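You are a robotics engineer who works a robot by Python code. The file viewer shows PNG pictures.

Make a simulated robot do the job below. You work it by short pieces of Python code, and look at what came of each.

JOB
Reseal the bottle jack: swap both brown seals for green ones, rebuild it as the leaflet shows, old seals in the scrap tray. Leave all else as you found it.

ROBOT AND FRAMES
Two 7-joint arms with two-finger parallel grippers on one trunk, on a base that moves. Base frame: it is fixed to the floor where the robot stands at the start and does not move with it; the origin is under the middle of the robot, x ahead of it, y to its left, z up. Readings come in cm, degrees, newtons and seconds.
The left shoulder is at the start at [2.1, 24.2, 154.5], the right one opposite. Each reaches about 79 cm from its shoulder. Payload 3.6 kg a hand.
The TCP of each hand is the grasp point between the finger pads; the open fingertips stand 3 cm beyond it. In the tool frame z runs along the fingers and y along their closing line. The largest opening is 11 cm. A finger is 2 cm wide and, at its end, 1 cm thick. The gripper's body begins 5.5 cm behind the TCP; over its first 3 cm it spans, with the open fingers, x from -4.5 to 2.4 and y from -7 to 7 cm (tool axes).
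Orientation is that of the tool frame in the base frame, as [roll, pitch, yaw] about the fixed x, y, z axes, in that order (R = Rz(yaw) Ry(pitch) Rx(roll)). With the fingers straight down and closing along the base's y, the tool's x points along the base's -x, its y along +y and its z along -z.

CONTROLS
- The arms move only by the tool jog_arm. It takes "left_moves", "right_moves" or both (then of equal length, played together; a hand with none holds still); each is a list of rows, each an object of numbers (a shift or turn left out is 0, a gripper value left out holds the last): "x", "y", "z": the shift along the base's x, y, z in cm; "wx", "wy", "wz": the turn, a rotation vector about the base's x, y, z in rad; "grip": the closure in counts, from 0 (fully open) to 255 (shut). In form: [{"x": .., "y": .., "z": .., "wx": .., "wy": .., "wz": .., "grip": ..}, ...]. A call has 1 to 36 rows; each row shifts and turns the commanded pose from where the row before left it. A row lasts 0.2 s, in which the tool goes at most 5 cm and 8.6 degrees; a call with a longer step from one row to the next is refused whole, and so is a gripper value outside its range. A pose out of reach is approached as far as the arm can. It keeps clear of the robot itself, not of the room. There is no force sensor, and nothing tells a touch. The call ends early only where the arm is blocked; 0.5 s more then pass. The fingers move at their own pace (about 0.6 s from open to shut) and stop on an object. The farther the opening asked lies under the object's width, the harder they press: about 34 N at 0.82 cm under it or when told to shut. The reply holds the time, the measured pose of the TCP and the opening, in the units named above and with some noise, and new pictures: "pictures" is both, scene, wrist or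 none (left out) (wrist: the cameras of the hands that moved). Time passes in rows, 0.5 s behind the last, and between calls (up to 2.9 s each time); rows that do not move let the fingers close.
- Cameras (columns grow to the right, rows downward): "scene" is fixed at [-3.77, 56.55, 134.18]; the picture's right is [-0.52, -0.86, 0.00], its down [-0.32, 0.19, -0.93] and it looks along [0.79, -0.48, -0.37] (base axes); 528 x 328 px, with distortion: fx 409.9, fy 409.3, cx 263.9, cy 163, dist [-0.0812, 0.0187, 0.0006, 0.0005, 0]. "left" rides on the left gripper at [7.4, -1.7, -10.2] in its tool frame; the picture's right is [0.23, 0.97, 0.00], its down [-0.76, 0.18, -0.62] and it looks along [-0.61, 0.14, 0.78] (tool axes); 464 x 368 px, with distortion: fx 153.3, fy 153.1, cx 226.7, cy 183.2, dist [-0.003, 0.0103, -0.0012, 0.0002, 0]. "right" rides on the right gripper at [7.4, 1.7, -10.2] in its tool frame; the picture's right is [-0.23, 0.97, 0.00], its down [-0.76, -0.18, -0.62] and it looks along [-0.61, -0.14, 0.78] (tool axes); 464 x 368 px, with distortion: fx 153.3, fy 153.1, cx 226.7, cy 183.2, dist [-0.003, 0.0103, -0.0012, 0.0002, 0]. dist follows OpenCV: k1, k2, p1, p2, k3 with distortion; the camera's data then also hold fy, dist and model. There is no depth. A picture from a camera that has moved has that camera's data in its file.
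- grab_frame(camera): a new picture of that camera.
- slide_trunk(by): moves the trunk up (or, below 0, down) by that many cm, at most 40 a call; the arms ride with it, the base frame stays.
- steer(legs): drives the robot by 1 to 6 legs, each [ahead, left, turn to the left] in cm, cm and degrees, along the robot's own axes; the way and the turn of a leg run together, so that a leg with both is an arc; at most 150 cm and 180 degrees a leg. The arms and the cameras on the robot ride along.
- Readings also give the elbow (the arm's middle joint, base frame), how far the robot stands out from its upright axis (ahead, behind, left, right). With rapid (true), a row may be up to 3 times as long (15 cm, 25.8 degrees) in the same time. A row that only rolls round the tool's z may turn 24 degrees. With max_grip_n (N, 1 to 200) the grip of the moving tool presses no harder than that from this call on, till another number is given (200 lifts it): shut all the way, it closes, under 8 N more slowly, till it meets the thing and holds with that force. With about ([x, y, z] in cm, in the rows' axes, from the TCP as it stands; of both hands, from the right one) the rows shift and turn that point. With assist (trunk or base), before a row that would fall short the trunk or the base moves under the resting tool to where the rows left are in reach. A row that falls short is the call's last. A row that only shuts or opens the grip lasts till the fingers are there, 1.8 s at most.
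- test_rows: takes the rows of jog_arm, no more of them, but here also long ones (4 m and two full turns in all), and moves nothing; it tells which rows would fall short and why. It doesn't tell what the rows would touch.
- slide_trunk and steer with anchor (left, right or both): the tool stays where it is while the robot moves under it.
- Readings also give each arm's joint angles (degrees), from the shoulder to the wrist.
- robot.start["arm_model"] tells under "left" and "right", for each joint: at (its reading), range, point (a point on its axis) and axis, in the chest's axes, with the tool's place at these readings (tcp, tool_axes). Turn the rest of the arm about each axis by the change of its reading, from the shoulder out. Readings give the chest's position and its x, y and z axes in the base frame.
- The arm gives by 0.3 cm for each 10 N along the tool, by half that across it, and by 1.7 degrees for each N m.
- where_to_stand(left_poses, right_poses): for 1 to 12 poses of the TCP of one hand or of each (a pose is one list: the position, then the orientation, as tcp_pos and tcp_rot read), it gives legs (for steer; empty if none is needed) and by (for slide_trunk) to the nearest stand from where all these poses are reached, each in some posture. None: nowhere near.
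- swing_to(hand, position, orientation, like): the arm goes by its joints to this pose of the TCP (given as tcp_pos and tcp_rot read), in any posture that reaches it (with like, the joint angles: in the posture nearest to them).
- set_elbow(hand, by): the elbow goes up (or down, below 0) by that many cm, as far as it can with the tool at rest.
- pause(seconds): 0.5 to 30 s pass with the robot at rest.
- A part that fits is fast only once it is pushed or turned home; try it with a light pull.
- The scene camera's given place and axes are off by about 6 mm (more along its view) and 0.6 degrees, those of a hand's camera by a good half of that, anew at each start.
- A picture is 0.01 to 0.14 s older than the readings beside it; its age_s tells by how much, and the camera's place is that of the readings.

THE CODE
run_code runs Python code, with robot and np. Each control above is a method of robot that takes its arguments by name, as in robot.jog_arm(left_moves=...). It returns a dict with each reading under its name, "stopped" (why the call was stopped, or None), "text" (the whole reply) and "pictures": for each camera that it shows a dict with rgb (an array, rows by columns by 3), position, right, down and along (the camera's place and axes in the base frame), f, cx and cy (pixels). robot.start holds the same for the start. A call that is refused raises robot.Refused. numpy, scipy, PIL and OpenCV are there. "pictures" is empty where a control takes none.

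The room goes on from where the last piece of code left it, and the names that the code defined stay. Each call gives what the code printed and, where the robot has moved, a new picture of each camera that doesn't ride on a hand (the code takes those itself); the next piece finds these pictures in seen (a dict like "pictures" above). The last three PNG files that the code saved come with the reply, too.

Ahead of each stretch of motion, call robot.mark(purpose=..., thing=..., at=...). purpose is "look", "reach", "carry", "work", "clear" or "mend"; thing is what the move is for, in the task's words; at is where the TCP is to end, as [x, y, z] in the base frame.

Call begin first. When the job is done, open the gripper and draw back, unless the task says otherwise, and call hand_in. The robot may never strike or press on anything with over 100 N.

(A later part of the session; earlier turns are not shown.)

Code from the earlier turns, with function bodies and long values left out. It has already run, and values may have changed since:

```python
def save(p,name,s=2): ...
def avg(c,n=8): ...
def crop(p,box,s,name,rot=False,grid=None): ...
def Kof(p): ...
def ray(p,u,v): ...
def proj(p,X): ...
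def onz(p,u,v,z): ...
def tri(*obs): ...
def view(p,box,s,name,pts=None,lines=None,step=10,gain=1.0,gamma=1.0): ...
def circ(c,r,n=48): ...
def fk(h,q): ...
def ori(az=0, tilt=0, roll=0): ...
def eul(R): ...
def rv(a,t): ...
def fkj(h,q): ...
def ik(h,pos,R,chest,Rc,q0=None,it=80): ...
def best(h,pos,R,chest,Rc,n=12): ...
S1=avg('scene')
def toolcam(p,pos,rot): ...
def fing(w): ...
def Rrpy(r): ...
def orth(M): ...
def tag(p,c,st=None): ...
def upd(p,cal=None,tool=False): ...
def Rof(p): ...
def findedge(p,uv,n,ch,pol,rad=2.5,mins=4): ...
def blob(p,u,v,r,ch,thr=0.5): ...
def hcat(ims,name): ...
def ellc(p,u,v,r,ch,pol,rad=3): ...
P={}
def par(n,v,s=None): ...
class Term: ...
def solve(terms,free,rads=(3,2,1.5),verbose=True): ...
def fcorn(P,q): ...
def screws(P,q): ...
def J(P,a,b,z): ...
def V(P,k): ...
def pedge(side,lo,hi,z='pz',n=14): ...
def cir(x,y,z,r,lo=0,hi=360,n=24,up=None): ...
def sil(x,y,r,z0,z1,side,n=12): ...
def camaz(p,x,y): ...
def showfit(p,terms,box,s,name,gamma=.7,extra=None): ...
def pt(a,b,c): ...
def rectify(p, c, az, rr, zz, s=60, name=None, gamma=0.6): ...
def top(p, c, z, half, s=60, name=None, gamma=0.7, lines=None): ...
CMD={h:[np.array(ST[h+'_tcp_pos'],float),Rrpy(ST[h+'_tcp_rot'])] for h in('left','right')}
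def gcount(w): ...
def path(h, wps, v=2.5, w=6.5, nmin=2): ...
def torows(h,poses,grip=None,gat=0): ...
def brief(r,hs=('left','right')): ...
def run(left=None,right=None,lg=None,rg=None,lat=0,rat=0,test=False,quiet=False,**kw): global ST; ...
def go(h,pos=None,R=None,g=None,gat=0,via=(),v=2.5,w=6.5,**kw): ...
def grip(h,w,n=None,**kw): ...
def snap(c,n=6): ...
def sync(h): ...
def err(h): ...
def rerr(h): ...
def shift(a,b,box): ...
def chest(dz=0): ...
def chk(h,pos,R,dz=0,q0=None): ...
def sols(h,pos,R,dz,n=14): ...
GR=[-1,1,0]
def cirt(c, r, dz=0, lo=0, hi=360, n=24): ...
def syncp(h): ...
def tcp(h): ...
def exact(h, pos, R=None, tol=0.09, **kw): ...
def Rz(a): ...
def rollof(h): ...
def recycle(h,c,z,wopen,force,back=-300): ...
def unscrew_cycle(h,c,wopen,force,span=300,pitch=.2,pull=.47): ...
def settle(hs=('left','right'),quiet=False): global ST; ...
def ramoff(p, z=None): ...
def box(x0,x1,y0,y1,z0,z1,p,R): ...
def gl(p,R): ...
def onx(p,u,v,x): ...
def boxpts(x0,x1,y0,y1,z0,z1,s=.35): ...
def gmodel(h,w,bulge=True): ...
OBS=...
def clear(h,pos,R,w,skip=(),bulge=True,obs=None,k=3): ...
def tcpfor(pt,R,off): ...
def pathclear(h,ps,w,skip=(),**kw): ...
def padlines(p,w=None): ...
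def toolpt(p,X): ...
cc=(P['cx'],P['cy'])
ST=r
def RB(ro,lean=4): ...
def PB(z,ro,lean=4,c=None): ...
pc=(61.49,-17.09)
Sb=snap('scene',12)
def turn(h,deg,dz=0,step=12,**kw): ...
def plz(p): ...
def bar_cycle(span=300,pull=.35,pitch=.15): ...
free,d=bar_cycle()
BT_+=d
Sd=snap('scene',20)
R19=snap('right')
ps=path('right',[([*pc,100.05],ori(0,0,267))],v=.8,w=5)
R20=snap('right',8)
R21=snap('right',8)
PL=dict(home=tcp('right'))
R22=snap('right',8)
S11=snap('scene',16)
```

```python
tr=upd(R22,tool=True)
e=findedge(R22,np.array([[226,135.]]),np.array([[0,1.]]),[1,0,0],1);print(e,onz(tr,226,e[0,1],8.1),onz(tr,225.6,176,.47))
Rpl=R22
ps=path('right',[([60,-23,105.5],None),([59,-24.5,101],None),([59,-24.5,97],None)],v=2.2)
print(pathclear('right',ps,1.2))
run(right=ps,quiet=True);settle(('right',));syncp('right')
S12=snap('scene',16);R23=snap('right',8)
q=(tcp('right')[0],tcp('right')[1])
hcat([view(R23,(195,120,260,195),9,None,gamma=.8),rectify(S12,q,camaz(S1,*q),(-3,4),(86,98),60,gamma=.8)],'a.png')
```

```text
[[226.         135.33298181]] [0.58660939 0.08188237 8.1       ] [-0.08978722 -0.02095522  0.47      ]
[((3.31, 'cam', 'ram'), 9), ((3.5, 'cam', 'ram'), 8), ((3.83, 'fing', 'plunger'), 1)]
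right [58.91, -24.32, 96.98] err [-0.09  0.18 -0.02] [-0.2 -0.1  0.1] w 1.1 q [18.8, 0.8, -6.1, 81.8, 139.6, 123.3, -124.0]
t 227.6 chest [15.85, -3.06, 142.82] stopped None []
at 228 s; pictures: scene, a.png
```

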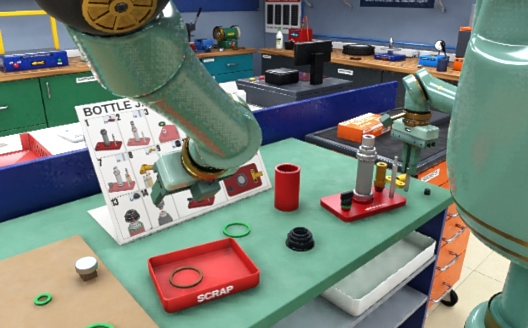

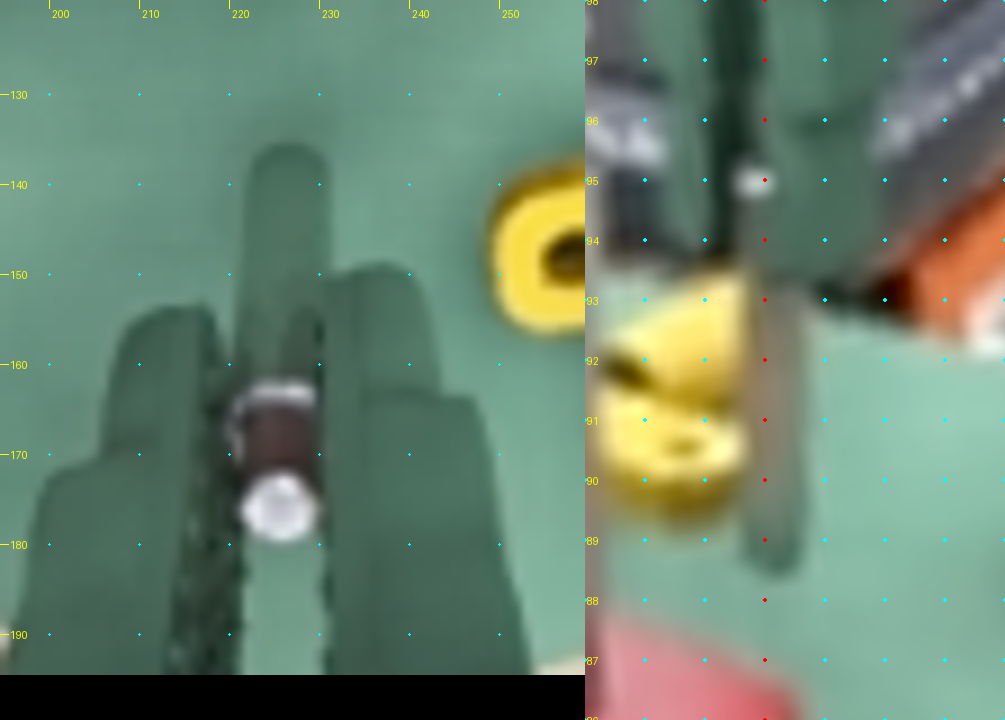

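```python
go('right',CMD['right'][0]+[0,0,-.75],None,v=.3)
z1=tcp('right')[2]
go('right',CMD['right'][0]+[0,0,-.12],None,v=.3)
R24=snap('right',6)
view(R24,(195,120,260,195),9,'a.png',gamma=.8)
```

```text
right [59.01, -24.53, 96.21] err [ 0.1  -0.21 -0.02] [-0.2 -0.1  0.1] w 1.1 q [18.7, 0.2, -5.3, 80.3, 140.1, 121.2, -123.5]
t 228.5 chest [15.85, -3.06, 142.82] stopped None []
right [59.02, -24.52, 96.18] err [ 0.11 -0.2   0.07] [-0.3 -0.1  0.1] w 1.1 q [18.8, 0.2, -5.3, 80.1, 140.2, 121.0, -123.5]
t 229.0 chest [15.83, -3.06, 142.83] stopped None []
at 229 s; pictures: scene, a.png
```

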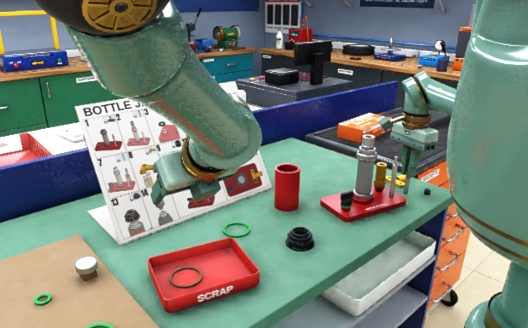

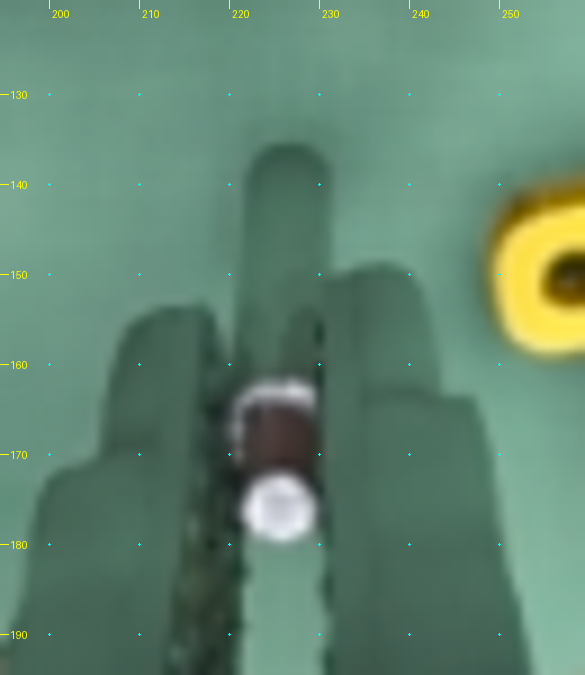

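```python
PL['park']=tcp('right')
robot.mark(purpose='clear',thing='pump plunger',at=[59,-24.5,100.5])
grip('right',1.8)
R25=snap('right',3);settle(('right',));R26=snap('right',3)
hcat([view(p,(195,120,260,195),9,None,gamma=.8) for p in(R25,R26)],'a.png')
```

```text
right [58.88, -24.67, 96.12] err [-0.03 -0.35  0.01] [-0.3  0.   0.1] w 1.75 q [18.7, 0.2, -5.1, 79.9, 140.3, 120.7, -123.4]
t 229.6 chest [15.84, -3.06, 142.82] stopped None []
right [58.87, -24.66, 96.12] err [-0.04 -0.34  0.01] [-0.3 -0.1  0.1] w 1.75 q [18.7, 0.2, -5.1, 80.0, 140.3, 120.7, -123.4]
t 230.1 chest [15.84, -3.06, 142.82] stopped None []
at 230 s; pictures: scene, a.png
```

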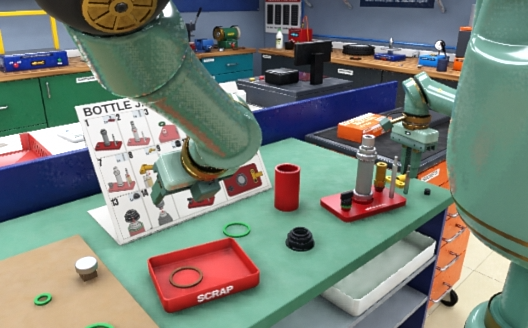

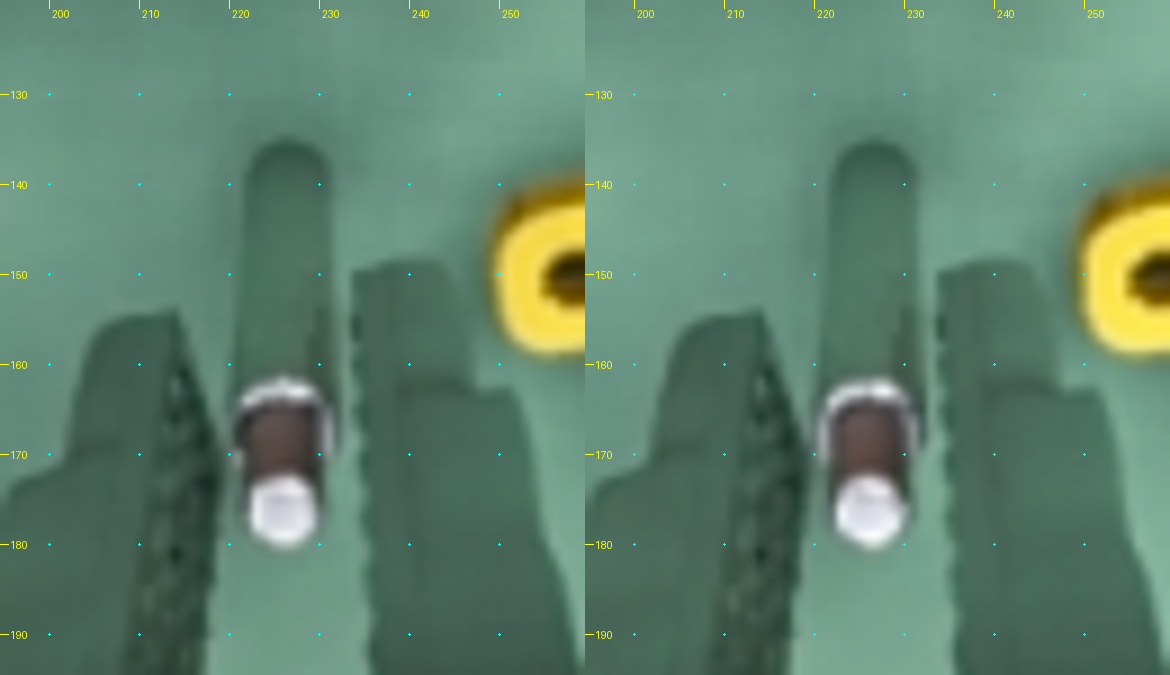

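```python
grip('right',3.3,quiet=True)
go('right',CMD['right'][0]+[0,0,4.5],None,v=1.5,quiet=True)
Rplb=snap('right')
OBS.pop('plunger');OBS['rod']=(58.95,-24.55,.6,88,95.7)
robot.mark(purpose='reach',thing='brass pump barrel',at=PB(96.05,-12).tolist())
syncp('right')
ps=path('right',[([60.5,-20,101.5],ori(0,0,265)),(PB(98.6,262),RB(262))],v=2.5)
print(pathclear('right',ps,3.3))
run(right=ps,quiet=True)
turn('right',-274,0,step=22,quiet=True);settle(('right',))
Rx=snap('right');c=onz(Rx,*ellc(Rx,225.5,155,6,[1,0,0],1),96.72);print(c)
view(Rx,(195,120,260,195),9,'a.png',gamma=.8,lines=[circ(c,1.2)])
```

```text
[((0.91, 'fing', 'post'), 3), ((1.1, 'fing', 'post'), 4), ((1.52, 'fing', 'post'), 2)]
right [61.7, -17.4, 101.04] err [ 0.17 -0.15  0.1 ] [ 0.3 -0.1 -0.1] w 3.26 q [25.7, -10.9, -1.8, 77.5, 128.1, 129.7, 150.3]
t 237.0 chest [15.84, -3.05, 142.85] stopped None []
[ 61.62247386 -17.24518262  96.72      ]
at 237 s; pictures: scene, a.png
```

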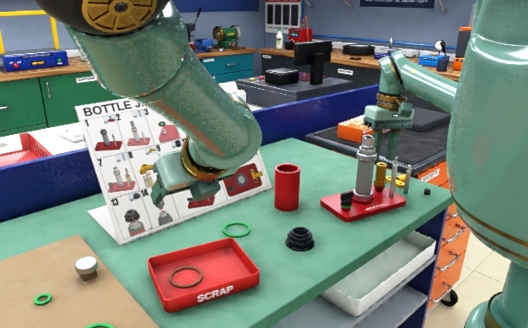

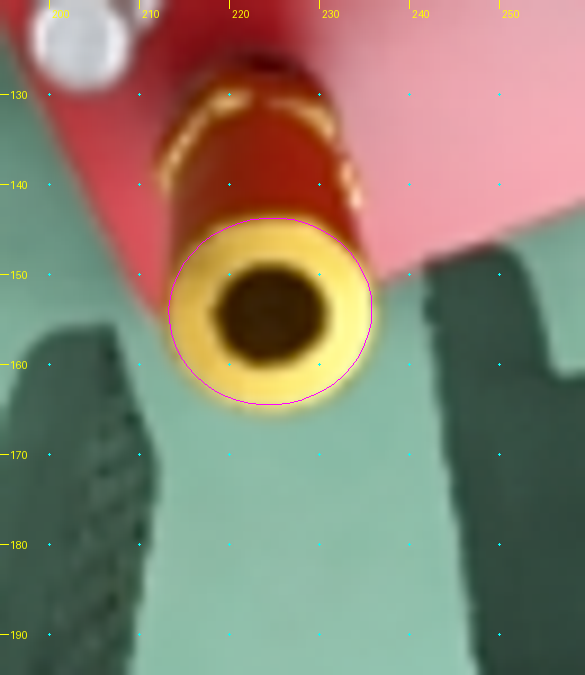

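```python
syncp('right');go('right',PB(96.05,-12,c=c[:2]),None,v=1.3,quiet=True)
grip('right',0,34)
robot.mark(purpose='work',thing='brass pump barrel',at=PB(96.8,130).tolist())
z0=tcp('right')[2];free=False
for k in range(2):
    turn('right',150,(z0+.45+.06-CMD['right'][0][2]) if k==0 else .07,step=13);BT_+=150
    if tcp('right')[2]>CMD['right'][0][2]-.13: free=True;break
if not free:
    free,d=bar_cycle(pull=.45);BT_+=d
print(free,BT_)
Sd=snap('scene',20);Rx=snap('right')
hcat([view(p,(368,148,392,194),18,None,gamma=.7,step=5) for p in(Sb,Sd)]+[view(Rx,(190,120,270,205),9,None,gamma=.8)],'b.png')
```

```text
right [61.56, -17.29, 98.32] err [-0.1   0.12 -0.07] [-0.6  0.2 -0. ] w 2.49 q [25.4, -11.2, -1.1, 72.6, 131.8, 121.7, 155.0]
t 238.7 chest [15.59, -2.9, 143.14] stopped None []
right [61.65, -17.27, 98.6] err [-0.01  0.14 -0.23] [-0.7  1.1  0. ] w 2.29 q [27.1, -2.7, -13.6, 72.1, 144.5, 123.2, 13.7]
t 241.7 chest [15.74, -2.9, 142.97] stopped None []
right [61.4, -17.25, 98.7] err [-0.26  0.16 -0.2 ] [-0.3  0.3 -0.1] w 2.29 q [26.7, -1.6, -14.9, 73.3, 146.3, 122.8, -135.1]
t 244.6 chest [15.74, -2.87, 142.99] stopped None []
z0 98.73 z [ 61.64 -17.35  98.98] cmd [ 61.66 -17.41  99.24] w 2.3 [26.8, -2.7, -13.4, 73.6, 143.5, 124.4, 12.9]
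z0 98.73 z [ 61.5  -17.24  99.12] cmd [ 61.66 -17.41  99.3 ] w 2.3 [26.6, -3.1, -12.7, 74.0, 143.0, 124.7, -137.6]
False 1200.0
at 256 s; pictures: scene, b.png
```

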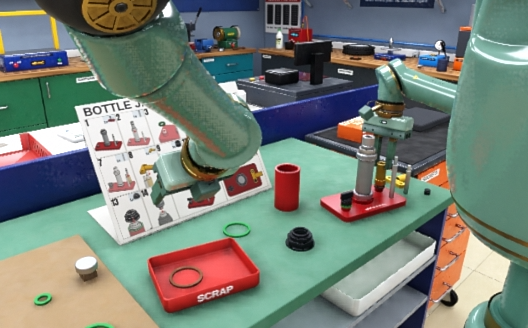

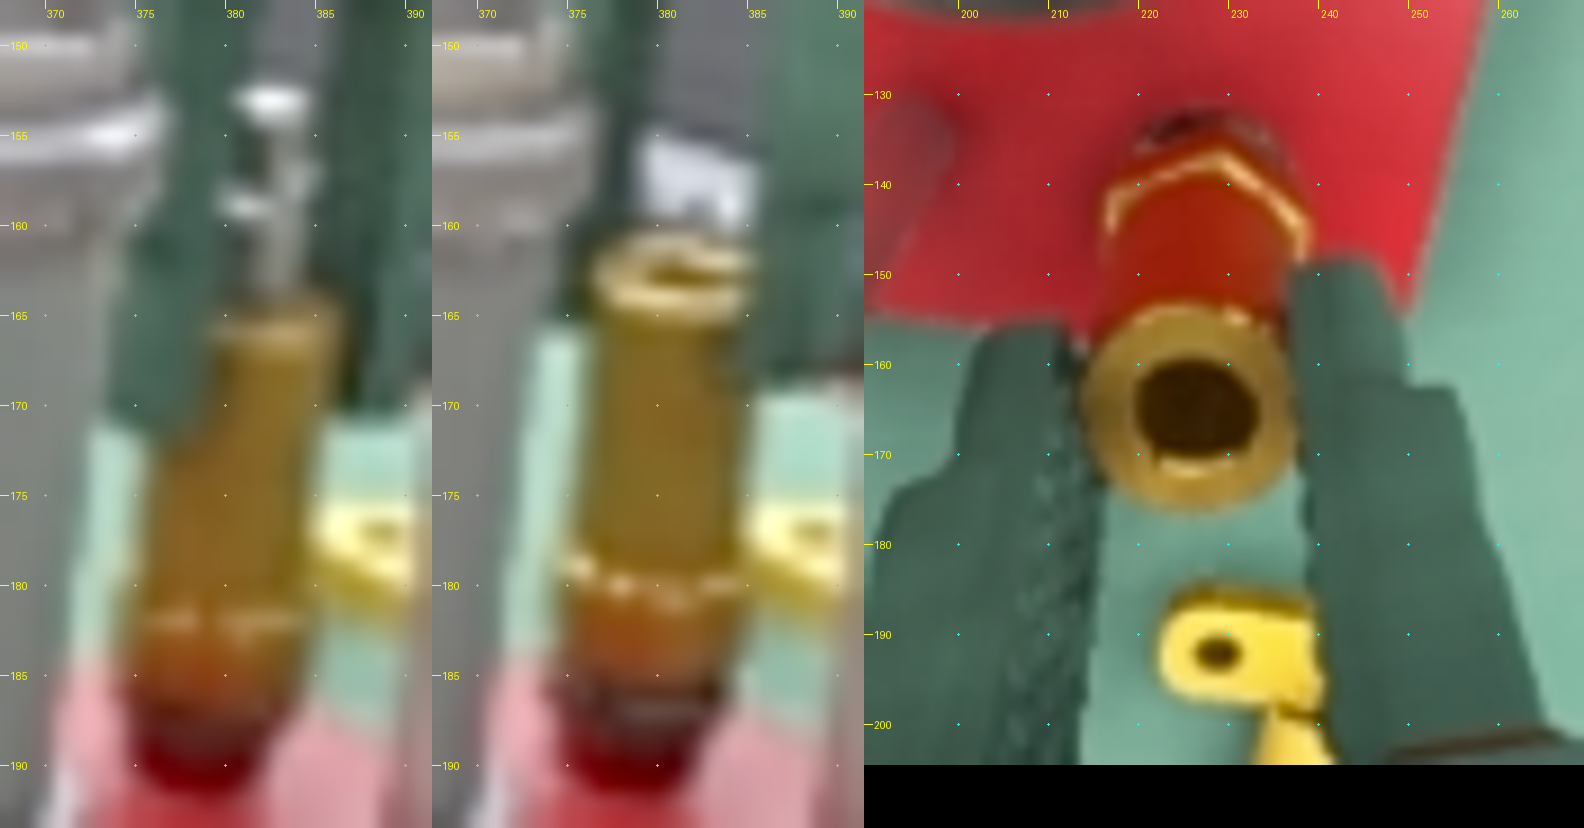

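```python
h='right'
go(h,[61.6,-17.36,tcp(h)[2]],None,v=.6,quiet=True)
grip(h,3.3,quiet=True)
turn(h,-300,-.65,step=22,quiet=True)
grip(h,0,34)
z0=tcp(h)[2];free=False
for k in range(3):
    turn(h,100,(z0+.5-CMD[h][0][2]) if k==0 else .12,step=13);BT_+=100
    if tcp(h)[2]>CMD[h][0][2]-.13: free=True;break
print(free,BT_)
Sd=snap('scene',20);Rx=snap('right')
hcat([view(p,(368,148,392,194),18,None,gamma=.7,step=5) for p in(Sb,Sd)]+[view(Rx,(190,120,270,205),9,None,gamma=.8)],'b.png')
```

```text
right [61.43, -17.23, 98.58] err [-0.17  0.13  0.11] [-0.8  0.  -0.3] w 2.44 q [25.1, -11.7, -0.6, 73.7, 130.5, 122.5, 154.3]
t 261.2 chest [15.81, -2.93, 143.0] stopped None []
right [61.44, -17.26, 98.77] err [-0.16  0.1  -0.31] [-0.4 -0.2 -0.3] w 2.28 q [25.6, -4.7, -10.4, 74.6, 140.8, 123.6, 61.2]
t 263.4 chest [15.92, -2.99, 143.0] stopped None []
right [61.61, -17.19, 99.42] err [0.01 0.17 0.22] [ 0.1  0.  -0.3] w 2.28 q [26.6, -2.5, -13.5, 74.7, 144.1, 124.7, -36.8]
t 265.6 chest [15.8, -3.06, 143.05] stopped None []
True 1400.0
at 266 s; pictures: scene, b.png
```

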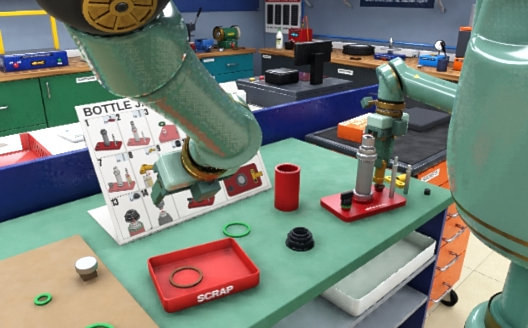

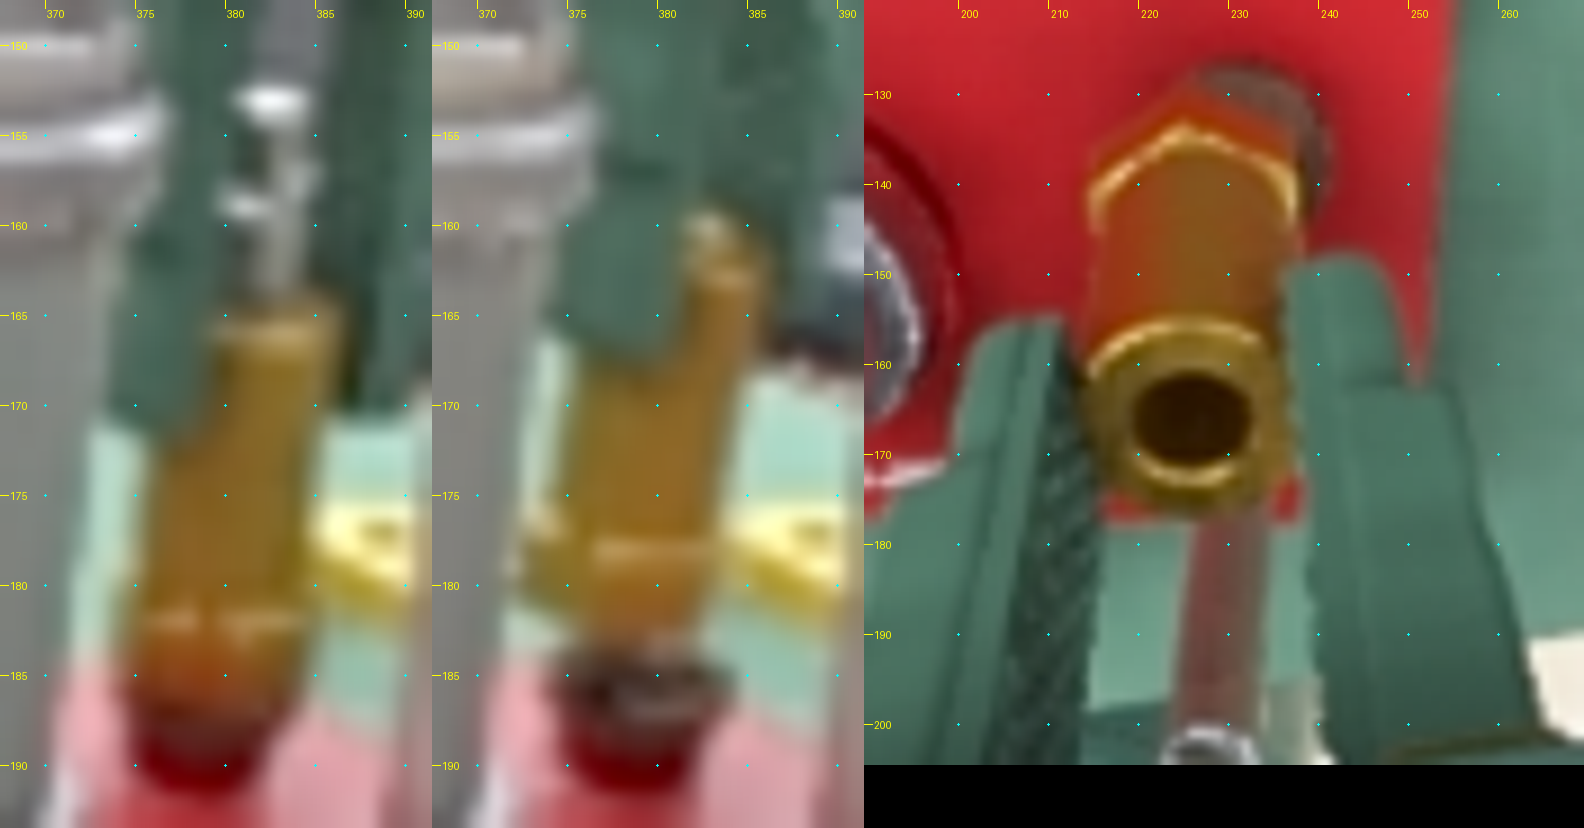

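```python
robot.mark(purpose='carry',thing='brass pump barrel',at=[63,-31,106.5])
ro=rollof('right');print(ro)
p0=CMD['right'][0]
ps=path('right',[(p0+[0,0,2.5],None),([62.5,-20,105.5],ori(0,0,ro)),([63,-31,106.5],ori(0,0,ro))],v=2)
print(pathclear('right',ps,2.3,skip=('barrel',)))
t=run(right=ps,test=True)
if 'every row' in t:
    run(right=ps)
    Rbar=snap('right',10);S13=snap('scene',20)
    OBS['barrel']=(*pc,1.35,89.4,90.6);OBS['stud']=(*pc,.7,90.6,91.7)
    hcat([view(Rbar,(190,120,270,205),8,None,gamma=.8),rectify(S13,pc,camaz(S1,*pc),(-3,4),(87,95),85,gamma=.6)],'a.png')
    for dz in(0,-3.5,-9):
        for az,tilt in((-3,62),(-10,62),(-10,66)):
            R=ori(az,tilt,-180);pos=tcpfor([*pc,90.4],R,[-.5,0,2.6]);print(dz,az,tilt,chk('left',pos,R,dz,q0=[58,-4,-111,79,37,-100,-36]),clear('left',pos,R,3.3,skip=('barrel','stud'),k=4))
```

```text
-172.3
[((1.15, 'rail', 'ram'), 0), ((2.18, 'rail', 'ram'), 1), ((3.18, 'fing', 'pin'), 2)]
12 rows: every row is in reach
right [62.85, -30.82, 106.66] err [-0.15  0.18  0.16] [-0.   0.2  0.1] w 2.28 q [31.0, 16.2, -13.0, 84.1, 145.6, 143.0, -52.6]
t 268.4 chest [15.83, -3.07, 143.05] stopped None []
0 -3 62 (array([ 31.9, -20. , -90. ,  34.4, -19.6, -65.4, -52.8]), 2.21, array([ 32.,   8., 119.])) [(0.37, 'fing', 'floor'), (0.77, 'rail', 'post'), (1.03, 'fing', 'post'), (1.7, 'fing', 'foot')]
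0 -10 62 (array([ 32. , -20. , -90. ,  31.6, -25.9, -57.3, -55. ]), 0.8, array([ 32.,   8., 119.])) [(0.37, 'fing', 'floor'), (0.5, 'fing', 'post'), (0.81, 'rail', 'post'), (1.26, 'rail', 'thr')]
0 -10 66 (array([ 30.6, -20. , -90. ,  30.3, -32.8, -58.3, -49.6]), 1.24, array([ 32.,   8., 118.])) [(0.38, 'fing', 'floor'), (0.5, 'fing', 'post'), (1.23, 'rail', 'post'), (1.4, 'fing', 'foot')]
-3.5 -3 62 (array([ 33.9, -20. , -90. ,  39.1, -14. , -71. , -55.2]), 0.54, array([ 33.,   8., 116.])) [(0.37, 'fing', 'floor'), (0.77, 'rail', 'post'), (1.03, 'fing', 'post'), (1.7, 'fing', 'foot')]
-3.5 -10 62 (array([  48.6,  -20. , -123.3,   44.3,   13.5,  -72. ,  -41. ]), 0.0, array([ 38.,   8., 119.])) [(0.37, 'fing', 'floor'), (0.5, 'fing', 'post'), (0.81, 'rail', 'post'), (1.26, 'rail', 'thr')]
-3.5 -10 66 (array([  44.1,  -20. , -119.1,   40.6,    3.5,  -72.2,  -40. ]), 0.01, array([ 36.,   8., 118.])) [(0.38, 'fing', 'floor'), (0.5, 'fing', 'post'), (1.23, 'rail', 'post'), (1.4, 'fing', 'foot')]
-9 -3 62 (array([  54.9,  -19. , -118.5,   56.4,   26.8,  -88.9,  -38.6]), 0.0, array([ 40.,   8., 116.])) [(0.37, 'fing', 'floor'), (0.77, 'rail', 'post'), (1.03, 'fing', 'post'), (1.7, 'fing', 'foot')]
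-9 -10 62 (array([  57.9,  -15.3, -120.9,   62.8,   23.5,  -83.9,  -40.3]), 0.0, array([ 42.,  10., 117.])) [(0.37, 'fing', 'floor'), (0.5, 'fing', 'post'), (0.81, 'rail', 'post'), (1.26, 'rail', 'thr')]
-9 -10 66 (array([  56.3,  -16. , -122.6,   60.9,   19.7,  -85.7,  -36.7]), 0.0, array([ 41.,  10., 116.])) [(0.38, 'fing', 'floor'), (0.5, 'fing', 'post'), (1.23, 'rail', 'post'), (1.4, 'fing', 'foot')]
at 268 s; pictures: scene, a.png
```

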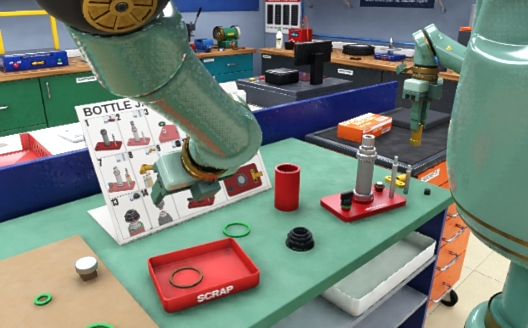

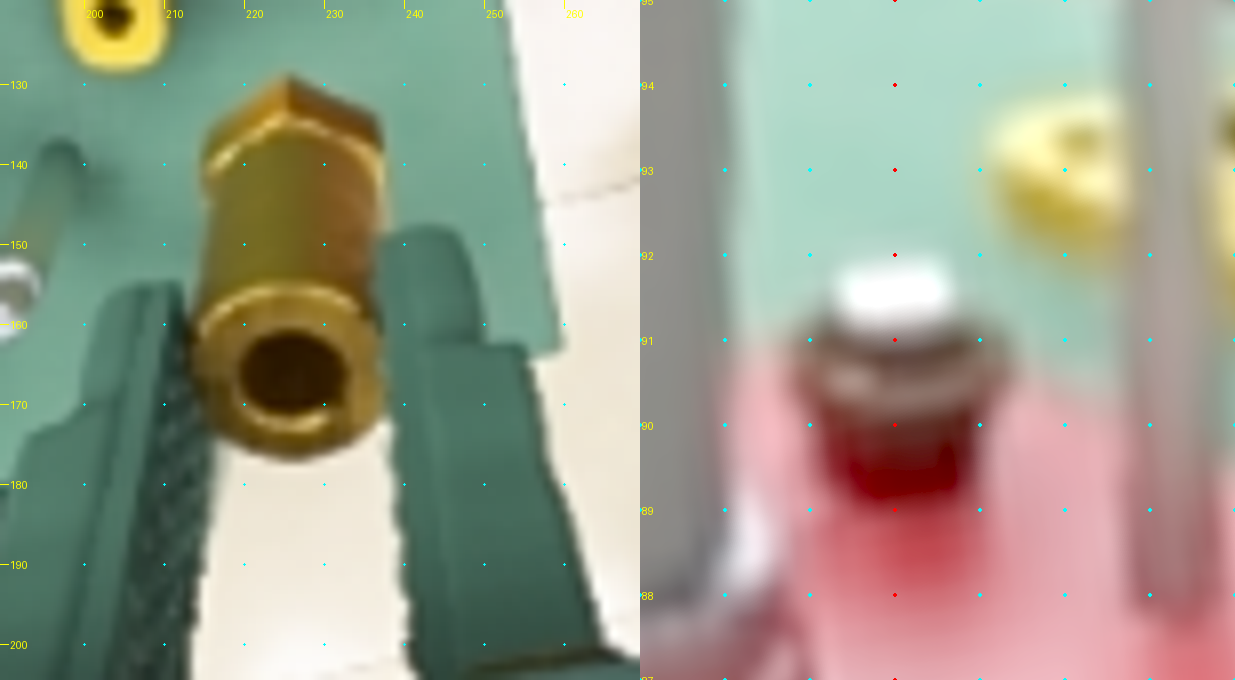

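```python
RS=ori(-5,62,-180);OFFS=np.array([-.45,0,2.55]);gs=tcpfor([*pc,90.47],RS,OFFS);print(gs)
robot.mark(purpose='reach',thing='brown pump seal',at=gs.tolist())
r=robot.slide_trunk(by=-5);ST=r;sync('left');sync('right');brief(r)
ps=path('left',[([52.5,10,103],ori(0,55,-180)),([51.5,-9,99.5],RS),([51.5,-16.3,97],RS),(gs+[-2.5,.2,2.5],RS)],v=3.5)
print(pathclear('left',ps[:-8],6.7),pathclear('left',ps[-8:],3.6))
t=run(left=ps,test=True);run(left=ps+[(gs,RS),(gs+[0,0,11.5],RS)],test=True)
```

```text
[ 59.45750962 -16.91218013  92.0644789 ]
left [53.08, 37.46, 102.13] err [0. 0. 0.] [0. 0. 0.] w 6.7 q [17.1, 82.5, -61.5, 121.6, 6.4, -48.8, -72.5]
right [62.97, -30.99, 101.66] err [0. 0. 0.] [0. 0. 0.] w 2.28 q [29.9, 6.9, -1.4, 85.3, 125.5, 150.1, -68.8]
t 269.6 chest [16.32, -3.01, 137.93] stopped None []
[((3.47, 'fing', 'head'), 12), ((5.31, 'fing', 'head'), 11), ((6.44, 'fing', 'wing3'), 10)] [((1.05, 'fing', 'post'), 7), ((1.06, 'fing', 'post'), 6), ((1.12, 'fing', 'post'), 5)]
21 rows: every row is in reach
23 rows: left hand would fall short: row 22 (row 22: the arm would meet the robot's body; short by 1.2 cm and 0.0 degrees; another posture of the arm reaches the last pose; with assist the robot looks for a place from which the rows are in reach)
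at 270 s; pictures: scene
```

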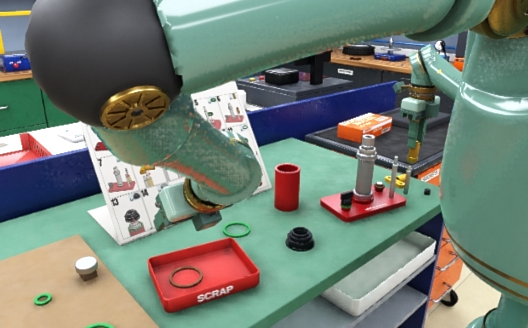

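```python
for az,tilt in((-5,62),(-9,62),(-9,66),(-12,64)):
    R=ori(az,tilt,-180);g=tcpfor([*pc,90.47],R,OFFS);d=np.array([np.cos(np.radians(az)),np.sin(np.radians(az)),0])
    ps=path('left',[([53,10,106],ori(0,55,-180)),([52,-9,102],R),(g-7.5*d+[0,0,7],R),(g-2.5*d+[0,0,2.5],R),(g,R)],v=3.5)
    print(az,tilt,pathclear('left',ps[-8:],3.5,skip=('barrel','stud')));run(left=ps+[(g+[0,0,k],R) for k in(3,6,9,11.5)],test=True)
```

```text
-5 62 [((0.37, 'fing', 'floor'), 7), ((0.98, 'fing', 'post'), 4), ((0.98, 'fing', 'post'), 5)]
26 rows: left hand would fall short: row 22 (row 22: the arm would meet the robot's body; short by 1.2 cm and 0.0 degrees; another posture of the arm reaches the last pose; with assist the robot looks for a place from which the rows are in reach)
-9 62 [((0.37, 'fing', 'floor'), 7), ((0.67, 'fing', 'post'), 4), ((0.67, 'fing', 'post'), 5)]
26 rows: every row is in reach
-9 66 [((0.38, 'fing', 'floor'), 7), ((0.67, 'fing', 'post'), 4), ((0.67, 'fing', 'post'), 5)]
26 rows: every row is in reach
-12 64 [((0.38, 'fing', 'floor'), 7), ((0.45, 'fing', 'post'), 4), ((0.45, 'fing', 'post'), 5)]
25 rows: every row is in reach
at 270 s; pictures: scene
```

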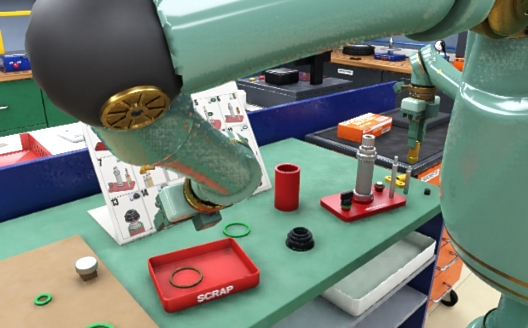

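```python
RS=ori(-6,62,-180);gs=tcpfor([*pc,90.47],RS,OFFS);d=np.array([np.cos(np.radians(-6)),np.sin(np.radians(-6)),0])
ps=path('left',[([53,10,106],ori(0,55,-180)),([52,-9,102],RS),(gs-7.5*d+[0,0,7],RS),(gs-1.5*d+[0,0,3],RS)],v=3.5)
t=run(left=ps,test=True)
if 'every row' in t:
    run(left=ps,lg=3.6,lat=2,quiet=True);settle(('left',));print(ST['left_elbow'])
    L30=snap('left',8)
    view(L30,(170,110,290,230),8,'a.png',gamma=.7,lines=[circ([*pc,90.7],1.3),circ([*pc,91.55],.65),circ([*cc,100.15],.35)])
    syncp('left');run(left=path('left',[(gs,RS)],v=1),test=True)
```

```text
21 rows: every row is in reach
left [58.12, -16.81, 94.94] err [ 0.15 -0.09 -0.12] [ 0.1 -0.  -0. ] w 3.58 q [34.7, -12.3, -88.1, 60.6, -7.9, -81.8, -62.2]
t 274.8 chest [16.36, -3.04, 137.97] stopped None []
[34.6, 11.46, 112.85]
5 rows: left hand would fall short: row 5 (row 5: the arm would meet the robot's body; short by 0.5 cm and 0.0 degrees; the last pose is in reach with the trunk moved by -5.0 cm; with assist the robot looks for a place from which the rows are in reach)
at 275 s; pictures: scene, a.png
```

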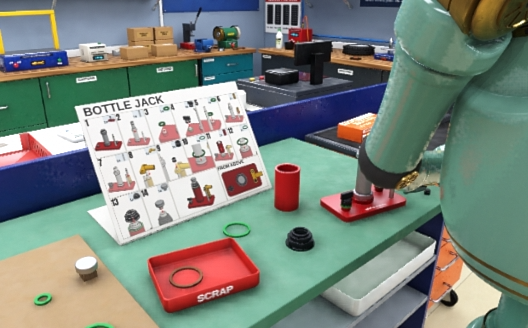

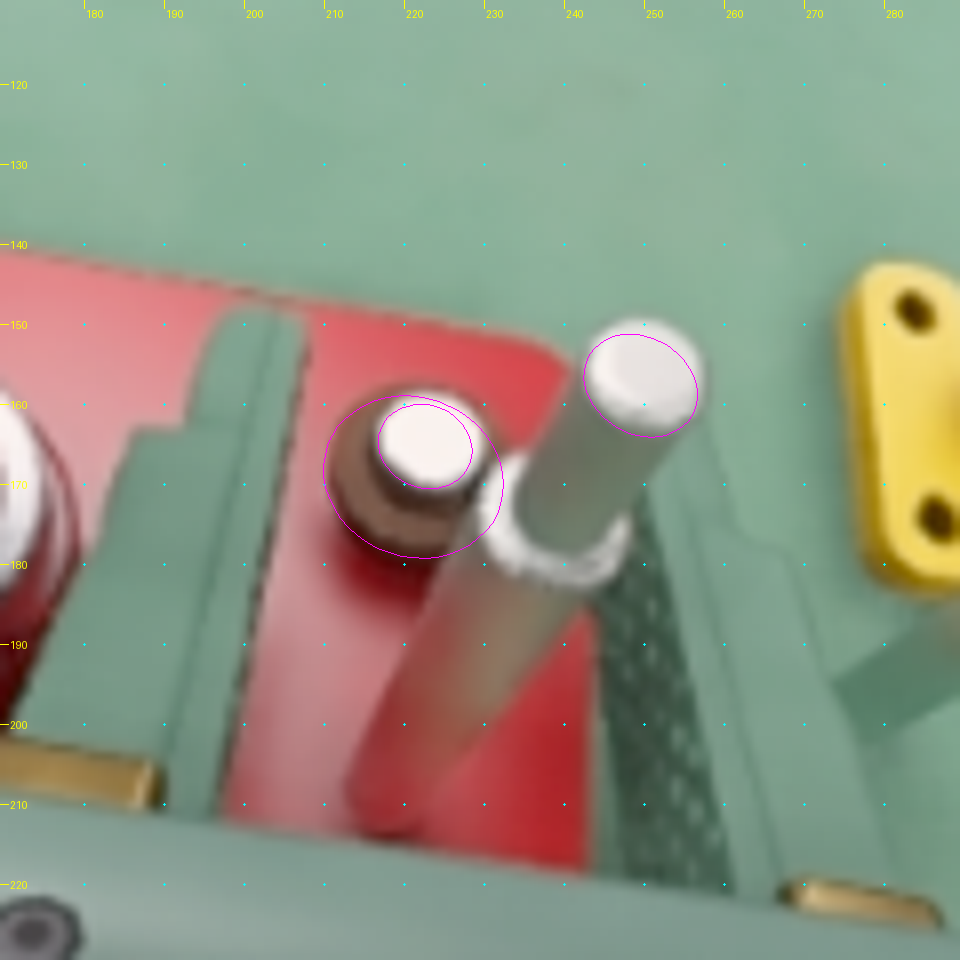

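```python
c=onz(L30,*ellc(L30,223.5,164.7,5.7,[0,1,0],-1),91.55);print(c)
dl=c[:2]-tcp('left')[:2]
r=robot.set_elbow(hand='left',by=4);ST=r;brief(r,('left',));print(r['left_elbow'])
L30=snap('left',8);c=onz(L30,*ellc(L30,223.5,164.7,5.7,[0,1,0],-1),91.55);print(c)
syncp('left');g=tcpfor([c[0],c[1],90.47],RS,OFFS)
t=run(left=path('left',[(g,RS)],v=1),test=True)
```

```text
[ 61.59649062 -17.17769653  91.55      ]
left [58.07, -16.84, 95.07] err [-0.05 -0.03  0.13] [ 0.1 -0.2  0.2] w 3.58 q [47.5, -14.0, -108.0, 60.8, 12.7, -88.6, -46.4]
t 275.8 chest [16.3, -3.08, 137.82] stopped None []
[38.76, 11.02, 116.71]
[ 61.58558199 -17.22088018  91.55      ]
5 rows: left hand would fall short: row 5 (row 5: the arm would meet the robot's body; short by 0.5 cm and 0.0 degrees; the last pose is in reach with the trunk moved by -5.0 cm; with assist the robot looks for a place from which the rows are in reach)
at 276 s; pictures: scene
```

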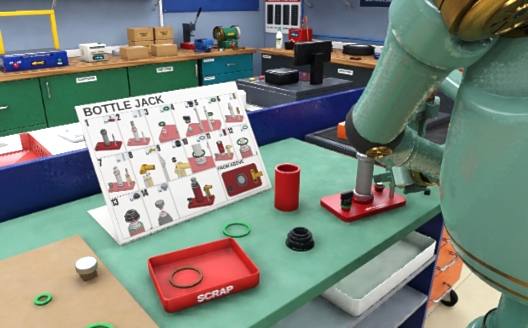

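```python
for az in(-7,-7.5,-8,-8.5):
    R=ori(az,62,-180);g=tcpfor([c[0],c[1],90.47],R,OFFS);print(az,clear('left',g,R,2.6,skip=('barrel','stud'),k=2));t=run(left=path('left',[(g,R)],v=1),test=True)
```

```text
-7 [(0.37, 'fing', 'floor'), (0.49, 'fing', 'post')]
5 rows: every row is in reach
-7.5 [(0.37, 'fing', 'floor'), (0.46, 'fing', 'post')]
5 rows: every row is in reach
-8 [(0.37, 'fing', 'floor'), (0.42, 'fing', 'post')]
5 rows: every row is in reach
-8.5 [(0.37, 'fing', 'floor'), (0.38, 'fing', 'post')]
5 rows: every row is in reach
at 276 s; pictures: scene
```

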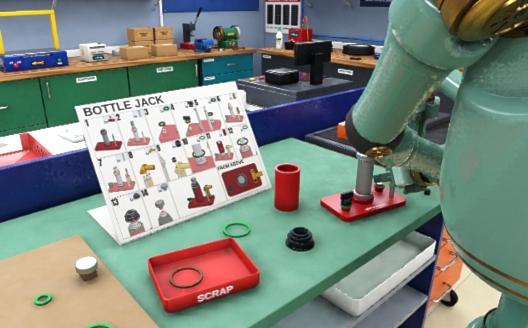

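```python
RS=ori(-7.5,62,-180);g=tcpfor([c[0],c[1],90.47],RS,OFFS)
go('left',g,RS,v=1,quiet=True);settle(('left',))
L31=snap('left',8);Sx=snap('scene')
view(L31,(185,135,275,215),10,'a.png',gamma=.7,lines=[circ([*pc,90.7],1.3),circ([*pc,91.55],.65)])
c2=onz(L31,*ellc(L31,227,162,7,[0,1,0],-1),91.55);print(c2,toolpt(L31,[c2[0],c2[1],90.47]))
```

```text
left [59.33, -16.78, 91.98] err [-0.23  0.17 -0.08] [ 0.2 -0.   0.3] w 3.58 q [46.3, -17.5, -112.0, 49.0, 8.9, -78.0, -46.0]
t 277.7 chest [16.28, -3.07, 137.82] stopped None []
[ 61.56039925 -17.05598691  91.55      ] [-2.78203932e-01 -2.61988496e-03  2.69324067e+00]
at 278 s; pictures: scene, a.png
```

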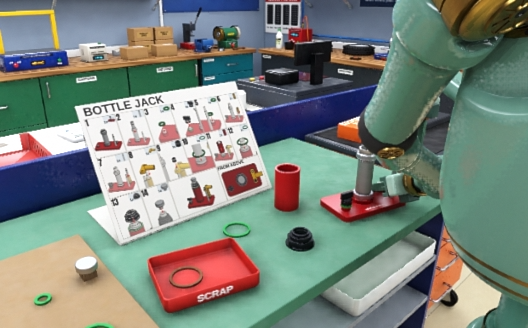

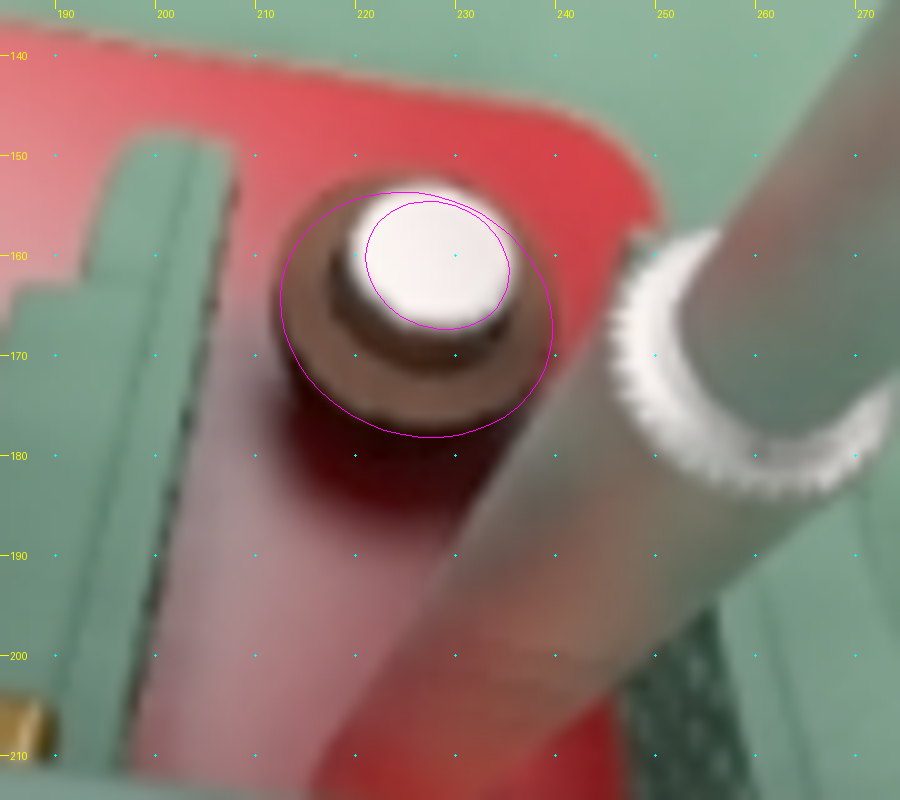

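```python
grip('left',0,25)
L32=snap('left',6)
robot.mark(purpose='carry',thing='brown pump seal',at=[53,31,91.5])
go('left',CMD['left'][0]+[0,0,2.2],None,v=.7)
L33=snap('left',6)
hcat([view(p,(190,135,270,215),9,None,gamma=.7) for p in(L32,L33)],'a.png')
```

```text
left [59.34, -16.78, 91.95] err [-0.22  0.17 -0.11] [ 0.2 -0.1  0.1] w 2.61 q [46.2, -17.6, -112.0, 48.8, 8.9, -77.9, -46.1]
t 278.5 chest [16.28, -3.08, 137.82] stopped None []
left [59.43, -16.92, 94.15] err [-0.13  0.03 -0.11] [ 0.2 -0.1  0.1] w 2.61 q [48.0, -15.1, -109.0, 56.2, 11.1, -82.7, -48.0]
t 279.8 chest [16.28, -3.07, 137.82] stopped None []
at 280 s; pictures: scene, a.png
```

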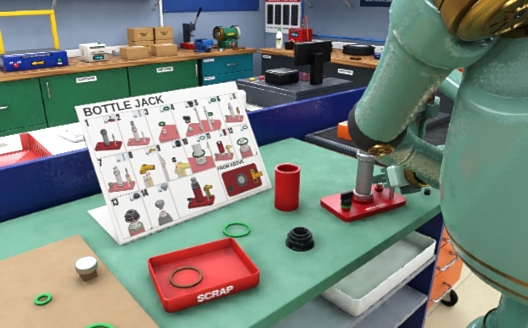

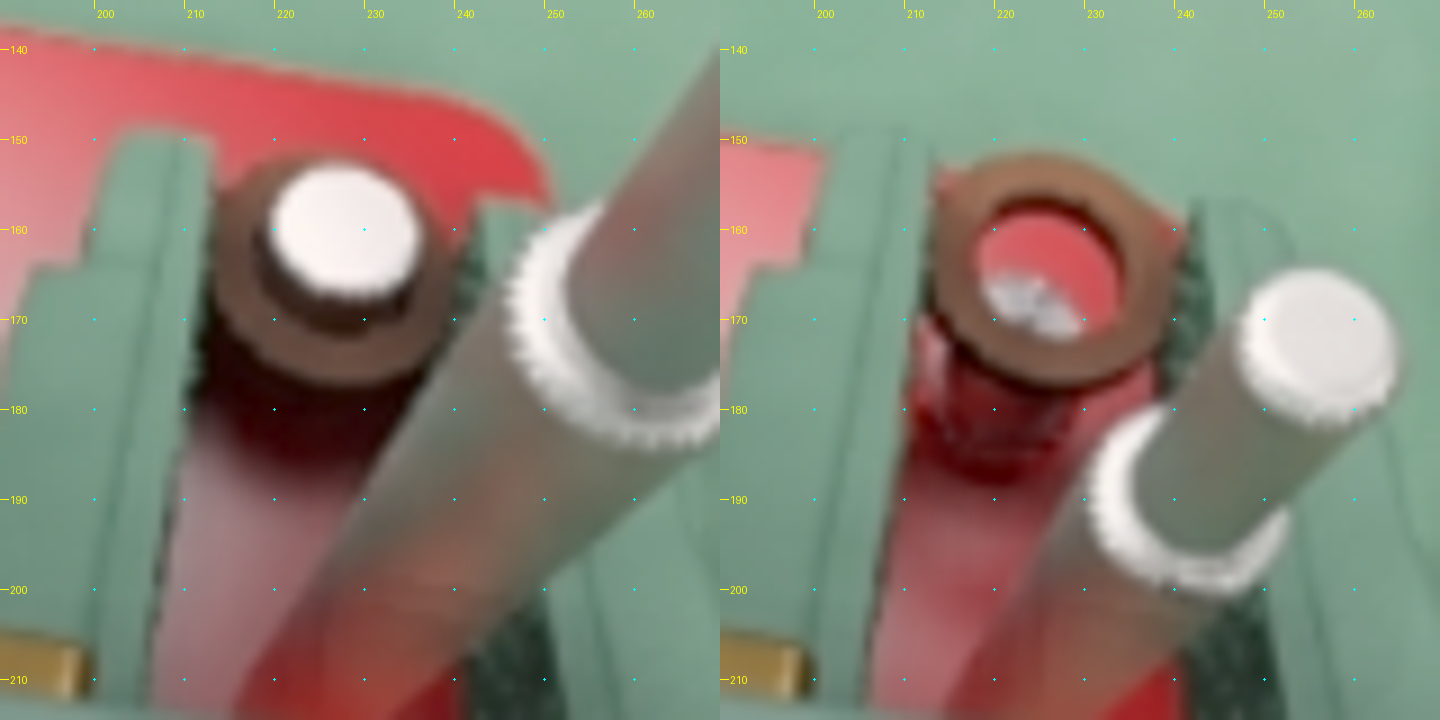

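```python
OBS.pop('barrel');OBS['boss']=(*pc,1.0,89.4,90.25)
RT2=ori(5,50,-180);gt=tcpfor([54.5,31,89.3],RT2,[-.3,0,2.7]);p0=CMD['left'][0]
ps=path('left',[(p0+[0,0,9.5],None),([53.5,-14.5,105.5],None),([53,5,105],ori(0,56,-180)),([52.7,27,99],RT2),(gt+[0,0,2.5],RT2),(gt,RT2)],v=3.2)
print(pathclear('left',ps,2.6,skip=('floor',)),gt)
t=run(left=ps,test=True)
if 'every row' in t:
    run(left=ps)
    Lx=snap('left');view(Lx,(80,40,380,240),4,'a.png',gamma=.8)
```

```text
[((0.46, 'fing', 'post'), 0), ((0.51, 'fing', 'post'), 1), ((1.06, 'fing', 'pin'), 2)] [52.63165307 30.83654082 91.26533988]
27 rows: every row is in reach
left [52.42, 31.07, 91.43] err [-0.21  0.23  0.16] [0.2 0.1 0. ] w 2.61 q [46.5, 61.7, -109.1, 106.7, -8.8, -63.8, -42.6]
t 285.6 chest [16.27, -3.04, 138.02] stopped None []
at 286 s; pictures: scene, a.png
```

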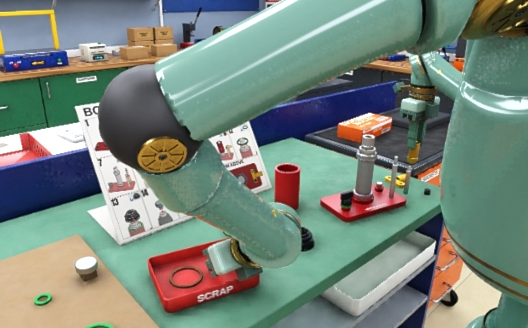

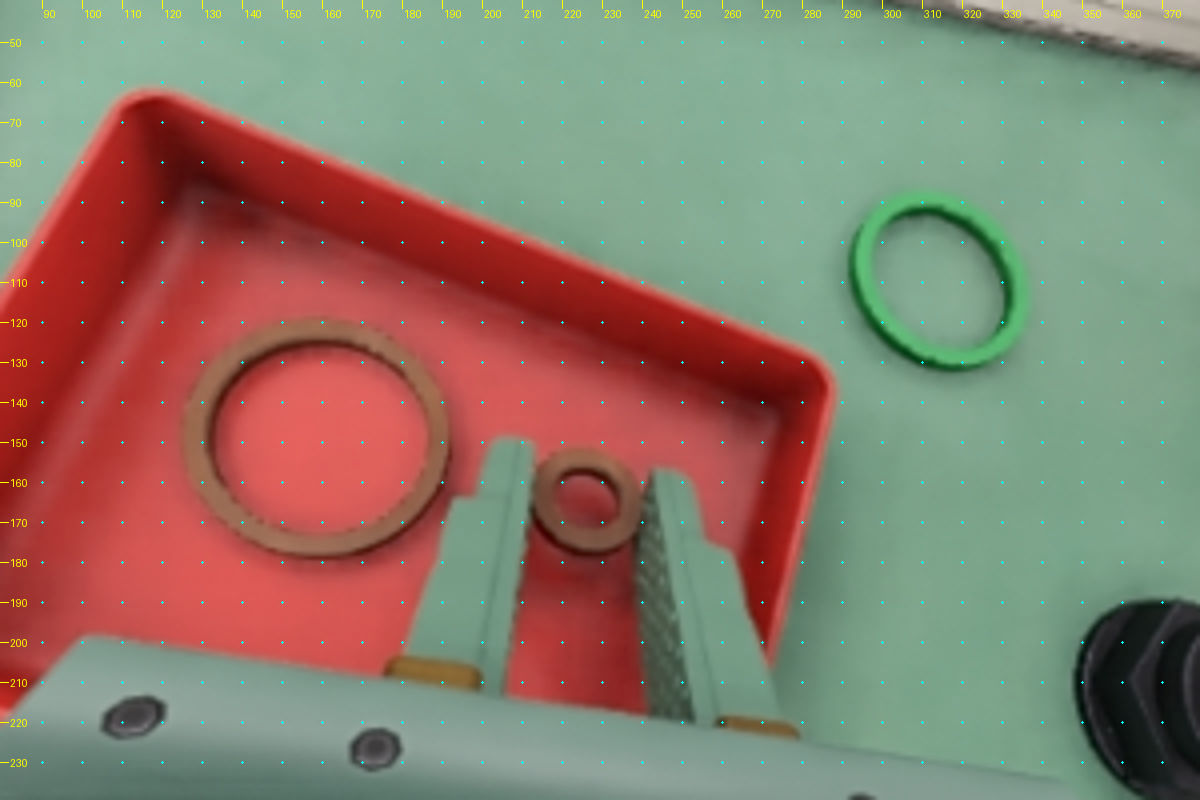

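```python
go('left',CMD['left'][0]+[0,0,-.35],None,v=.6,quiet=True)
robot.mark(purpose='clear',thing='brown pump seal',at=[52.6,31,97])
grip('left',3.8,quiet=True)
go('left',CMD['left'][0]+[0,0,5],None,v=2.5,quiet=True)
Ltray=snap('left')
RP=ori(15,62,-180);OFFC=np.array([-.9,0,2.8]);gp=tcpfor([59.85,61.0,88.8],RP,OFFC);print(gp)
ps=path('left',[([54,45,98],ori(10,58,-180)),(gp+[-.5,0,3],RP)],v=3.5)
t=run(left=ps,test=True);run(left=ps+[(gp,RP)],test=True)
if 'every row' in t:
    robot.mark(purpose='reach',thing='green pump seal',at=gp.tolist())
    run(left=ps,quiet=True);settle(('left',))
    L34=snap('left',8);S14=snap('scene',8)
    def ringfit(p,x,y,z,ro,ri,free=('ux','uy'),ch=GR,v=1):
        for k,val in dict(ux=x,uy=y,uz=z).items():par(k,val)
        a=camaz(p,x,y)
        T=[Term(p,cir('ux','uy','uz',ro,a+75,a+285),ch=ch,pol=-1,name='o'),Term(p,cir('ux','uy','uz',ri,a-80,a+80,14),ch=ch,pol=1,name='i')]
        solve(T,list(free),(3,2,1.5),v);return np.array([P['ux'],P['uy'],P['uz']])
    u=ringfit(L34,59.85,61,89.03,1.32,.77,v=2)
    hcat([view(L34,(185,135,275,215),9,None,gamma=.8,lines=[circ(u,1.32),circ(u,.77)]),view(Ltray,(130,100,330,240),5,None)],'a.png')
```

```text
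[57.87011396 60.46949114 90.90917321]
11 rows: every row is in reach
12 rows: every row is in reach
left [57.21, 60.65, 93.99] err [-0.16  0.18  0.08] [ 0.1 -0.1  0.1] w 3.78 q [45.4, 69.0, -106.9, 61.7, -62.0, -37.6, 10.8]
t 290.9 chest [16.28, -3.04, 138.02] stopped None []
ux=59.93(0.02), uy=60.91(0.01)
o:24/-0.28/0.05; i:14/-0.32/0.06
at 291 s; pictures: scene, a.png
```

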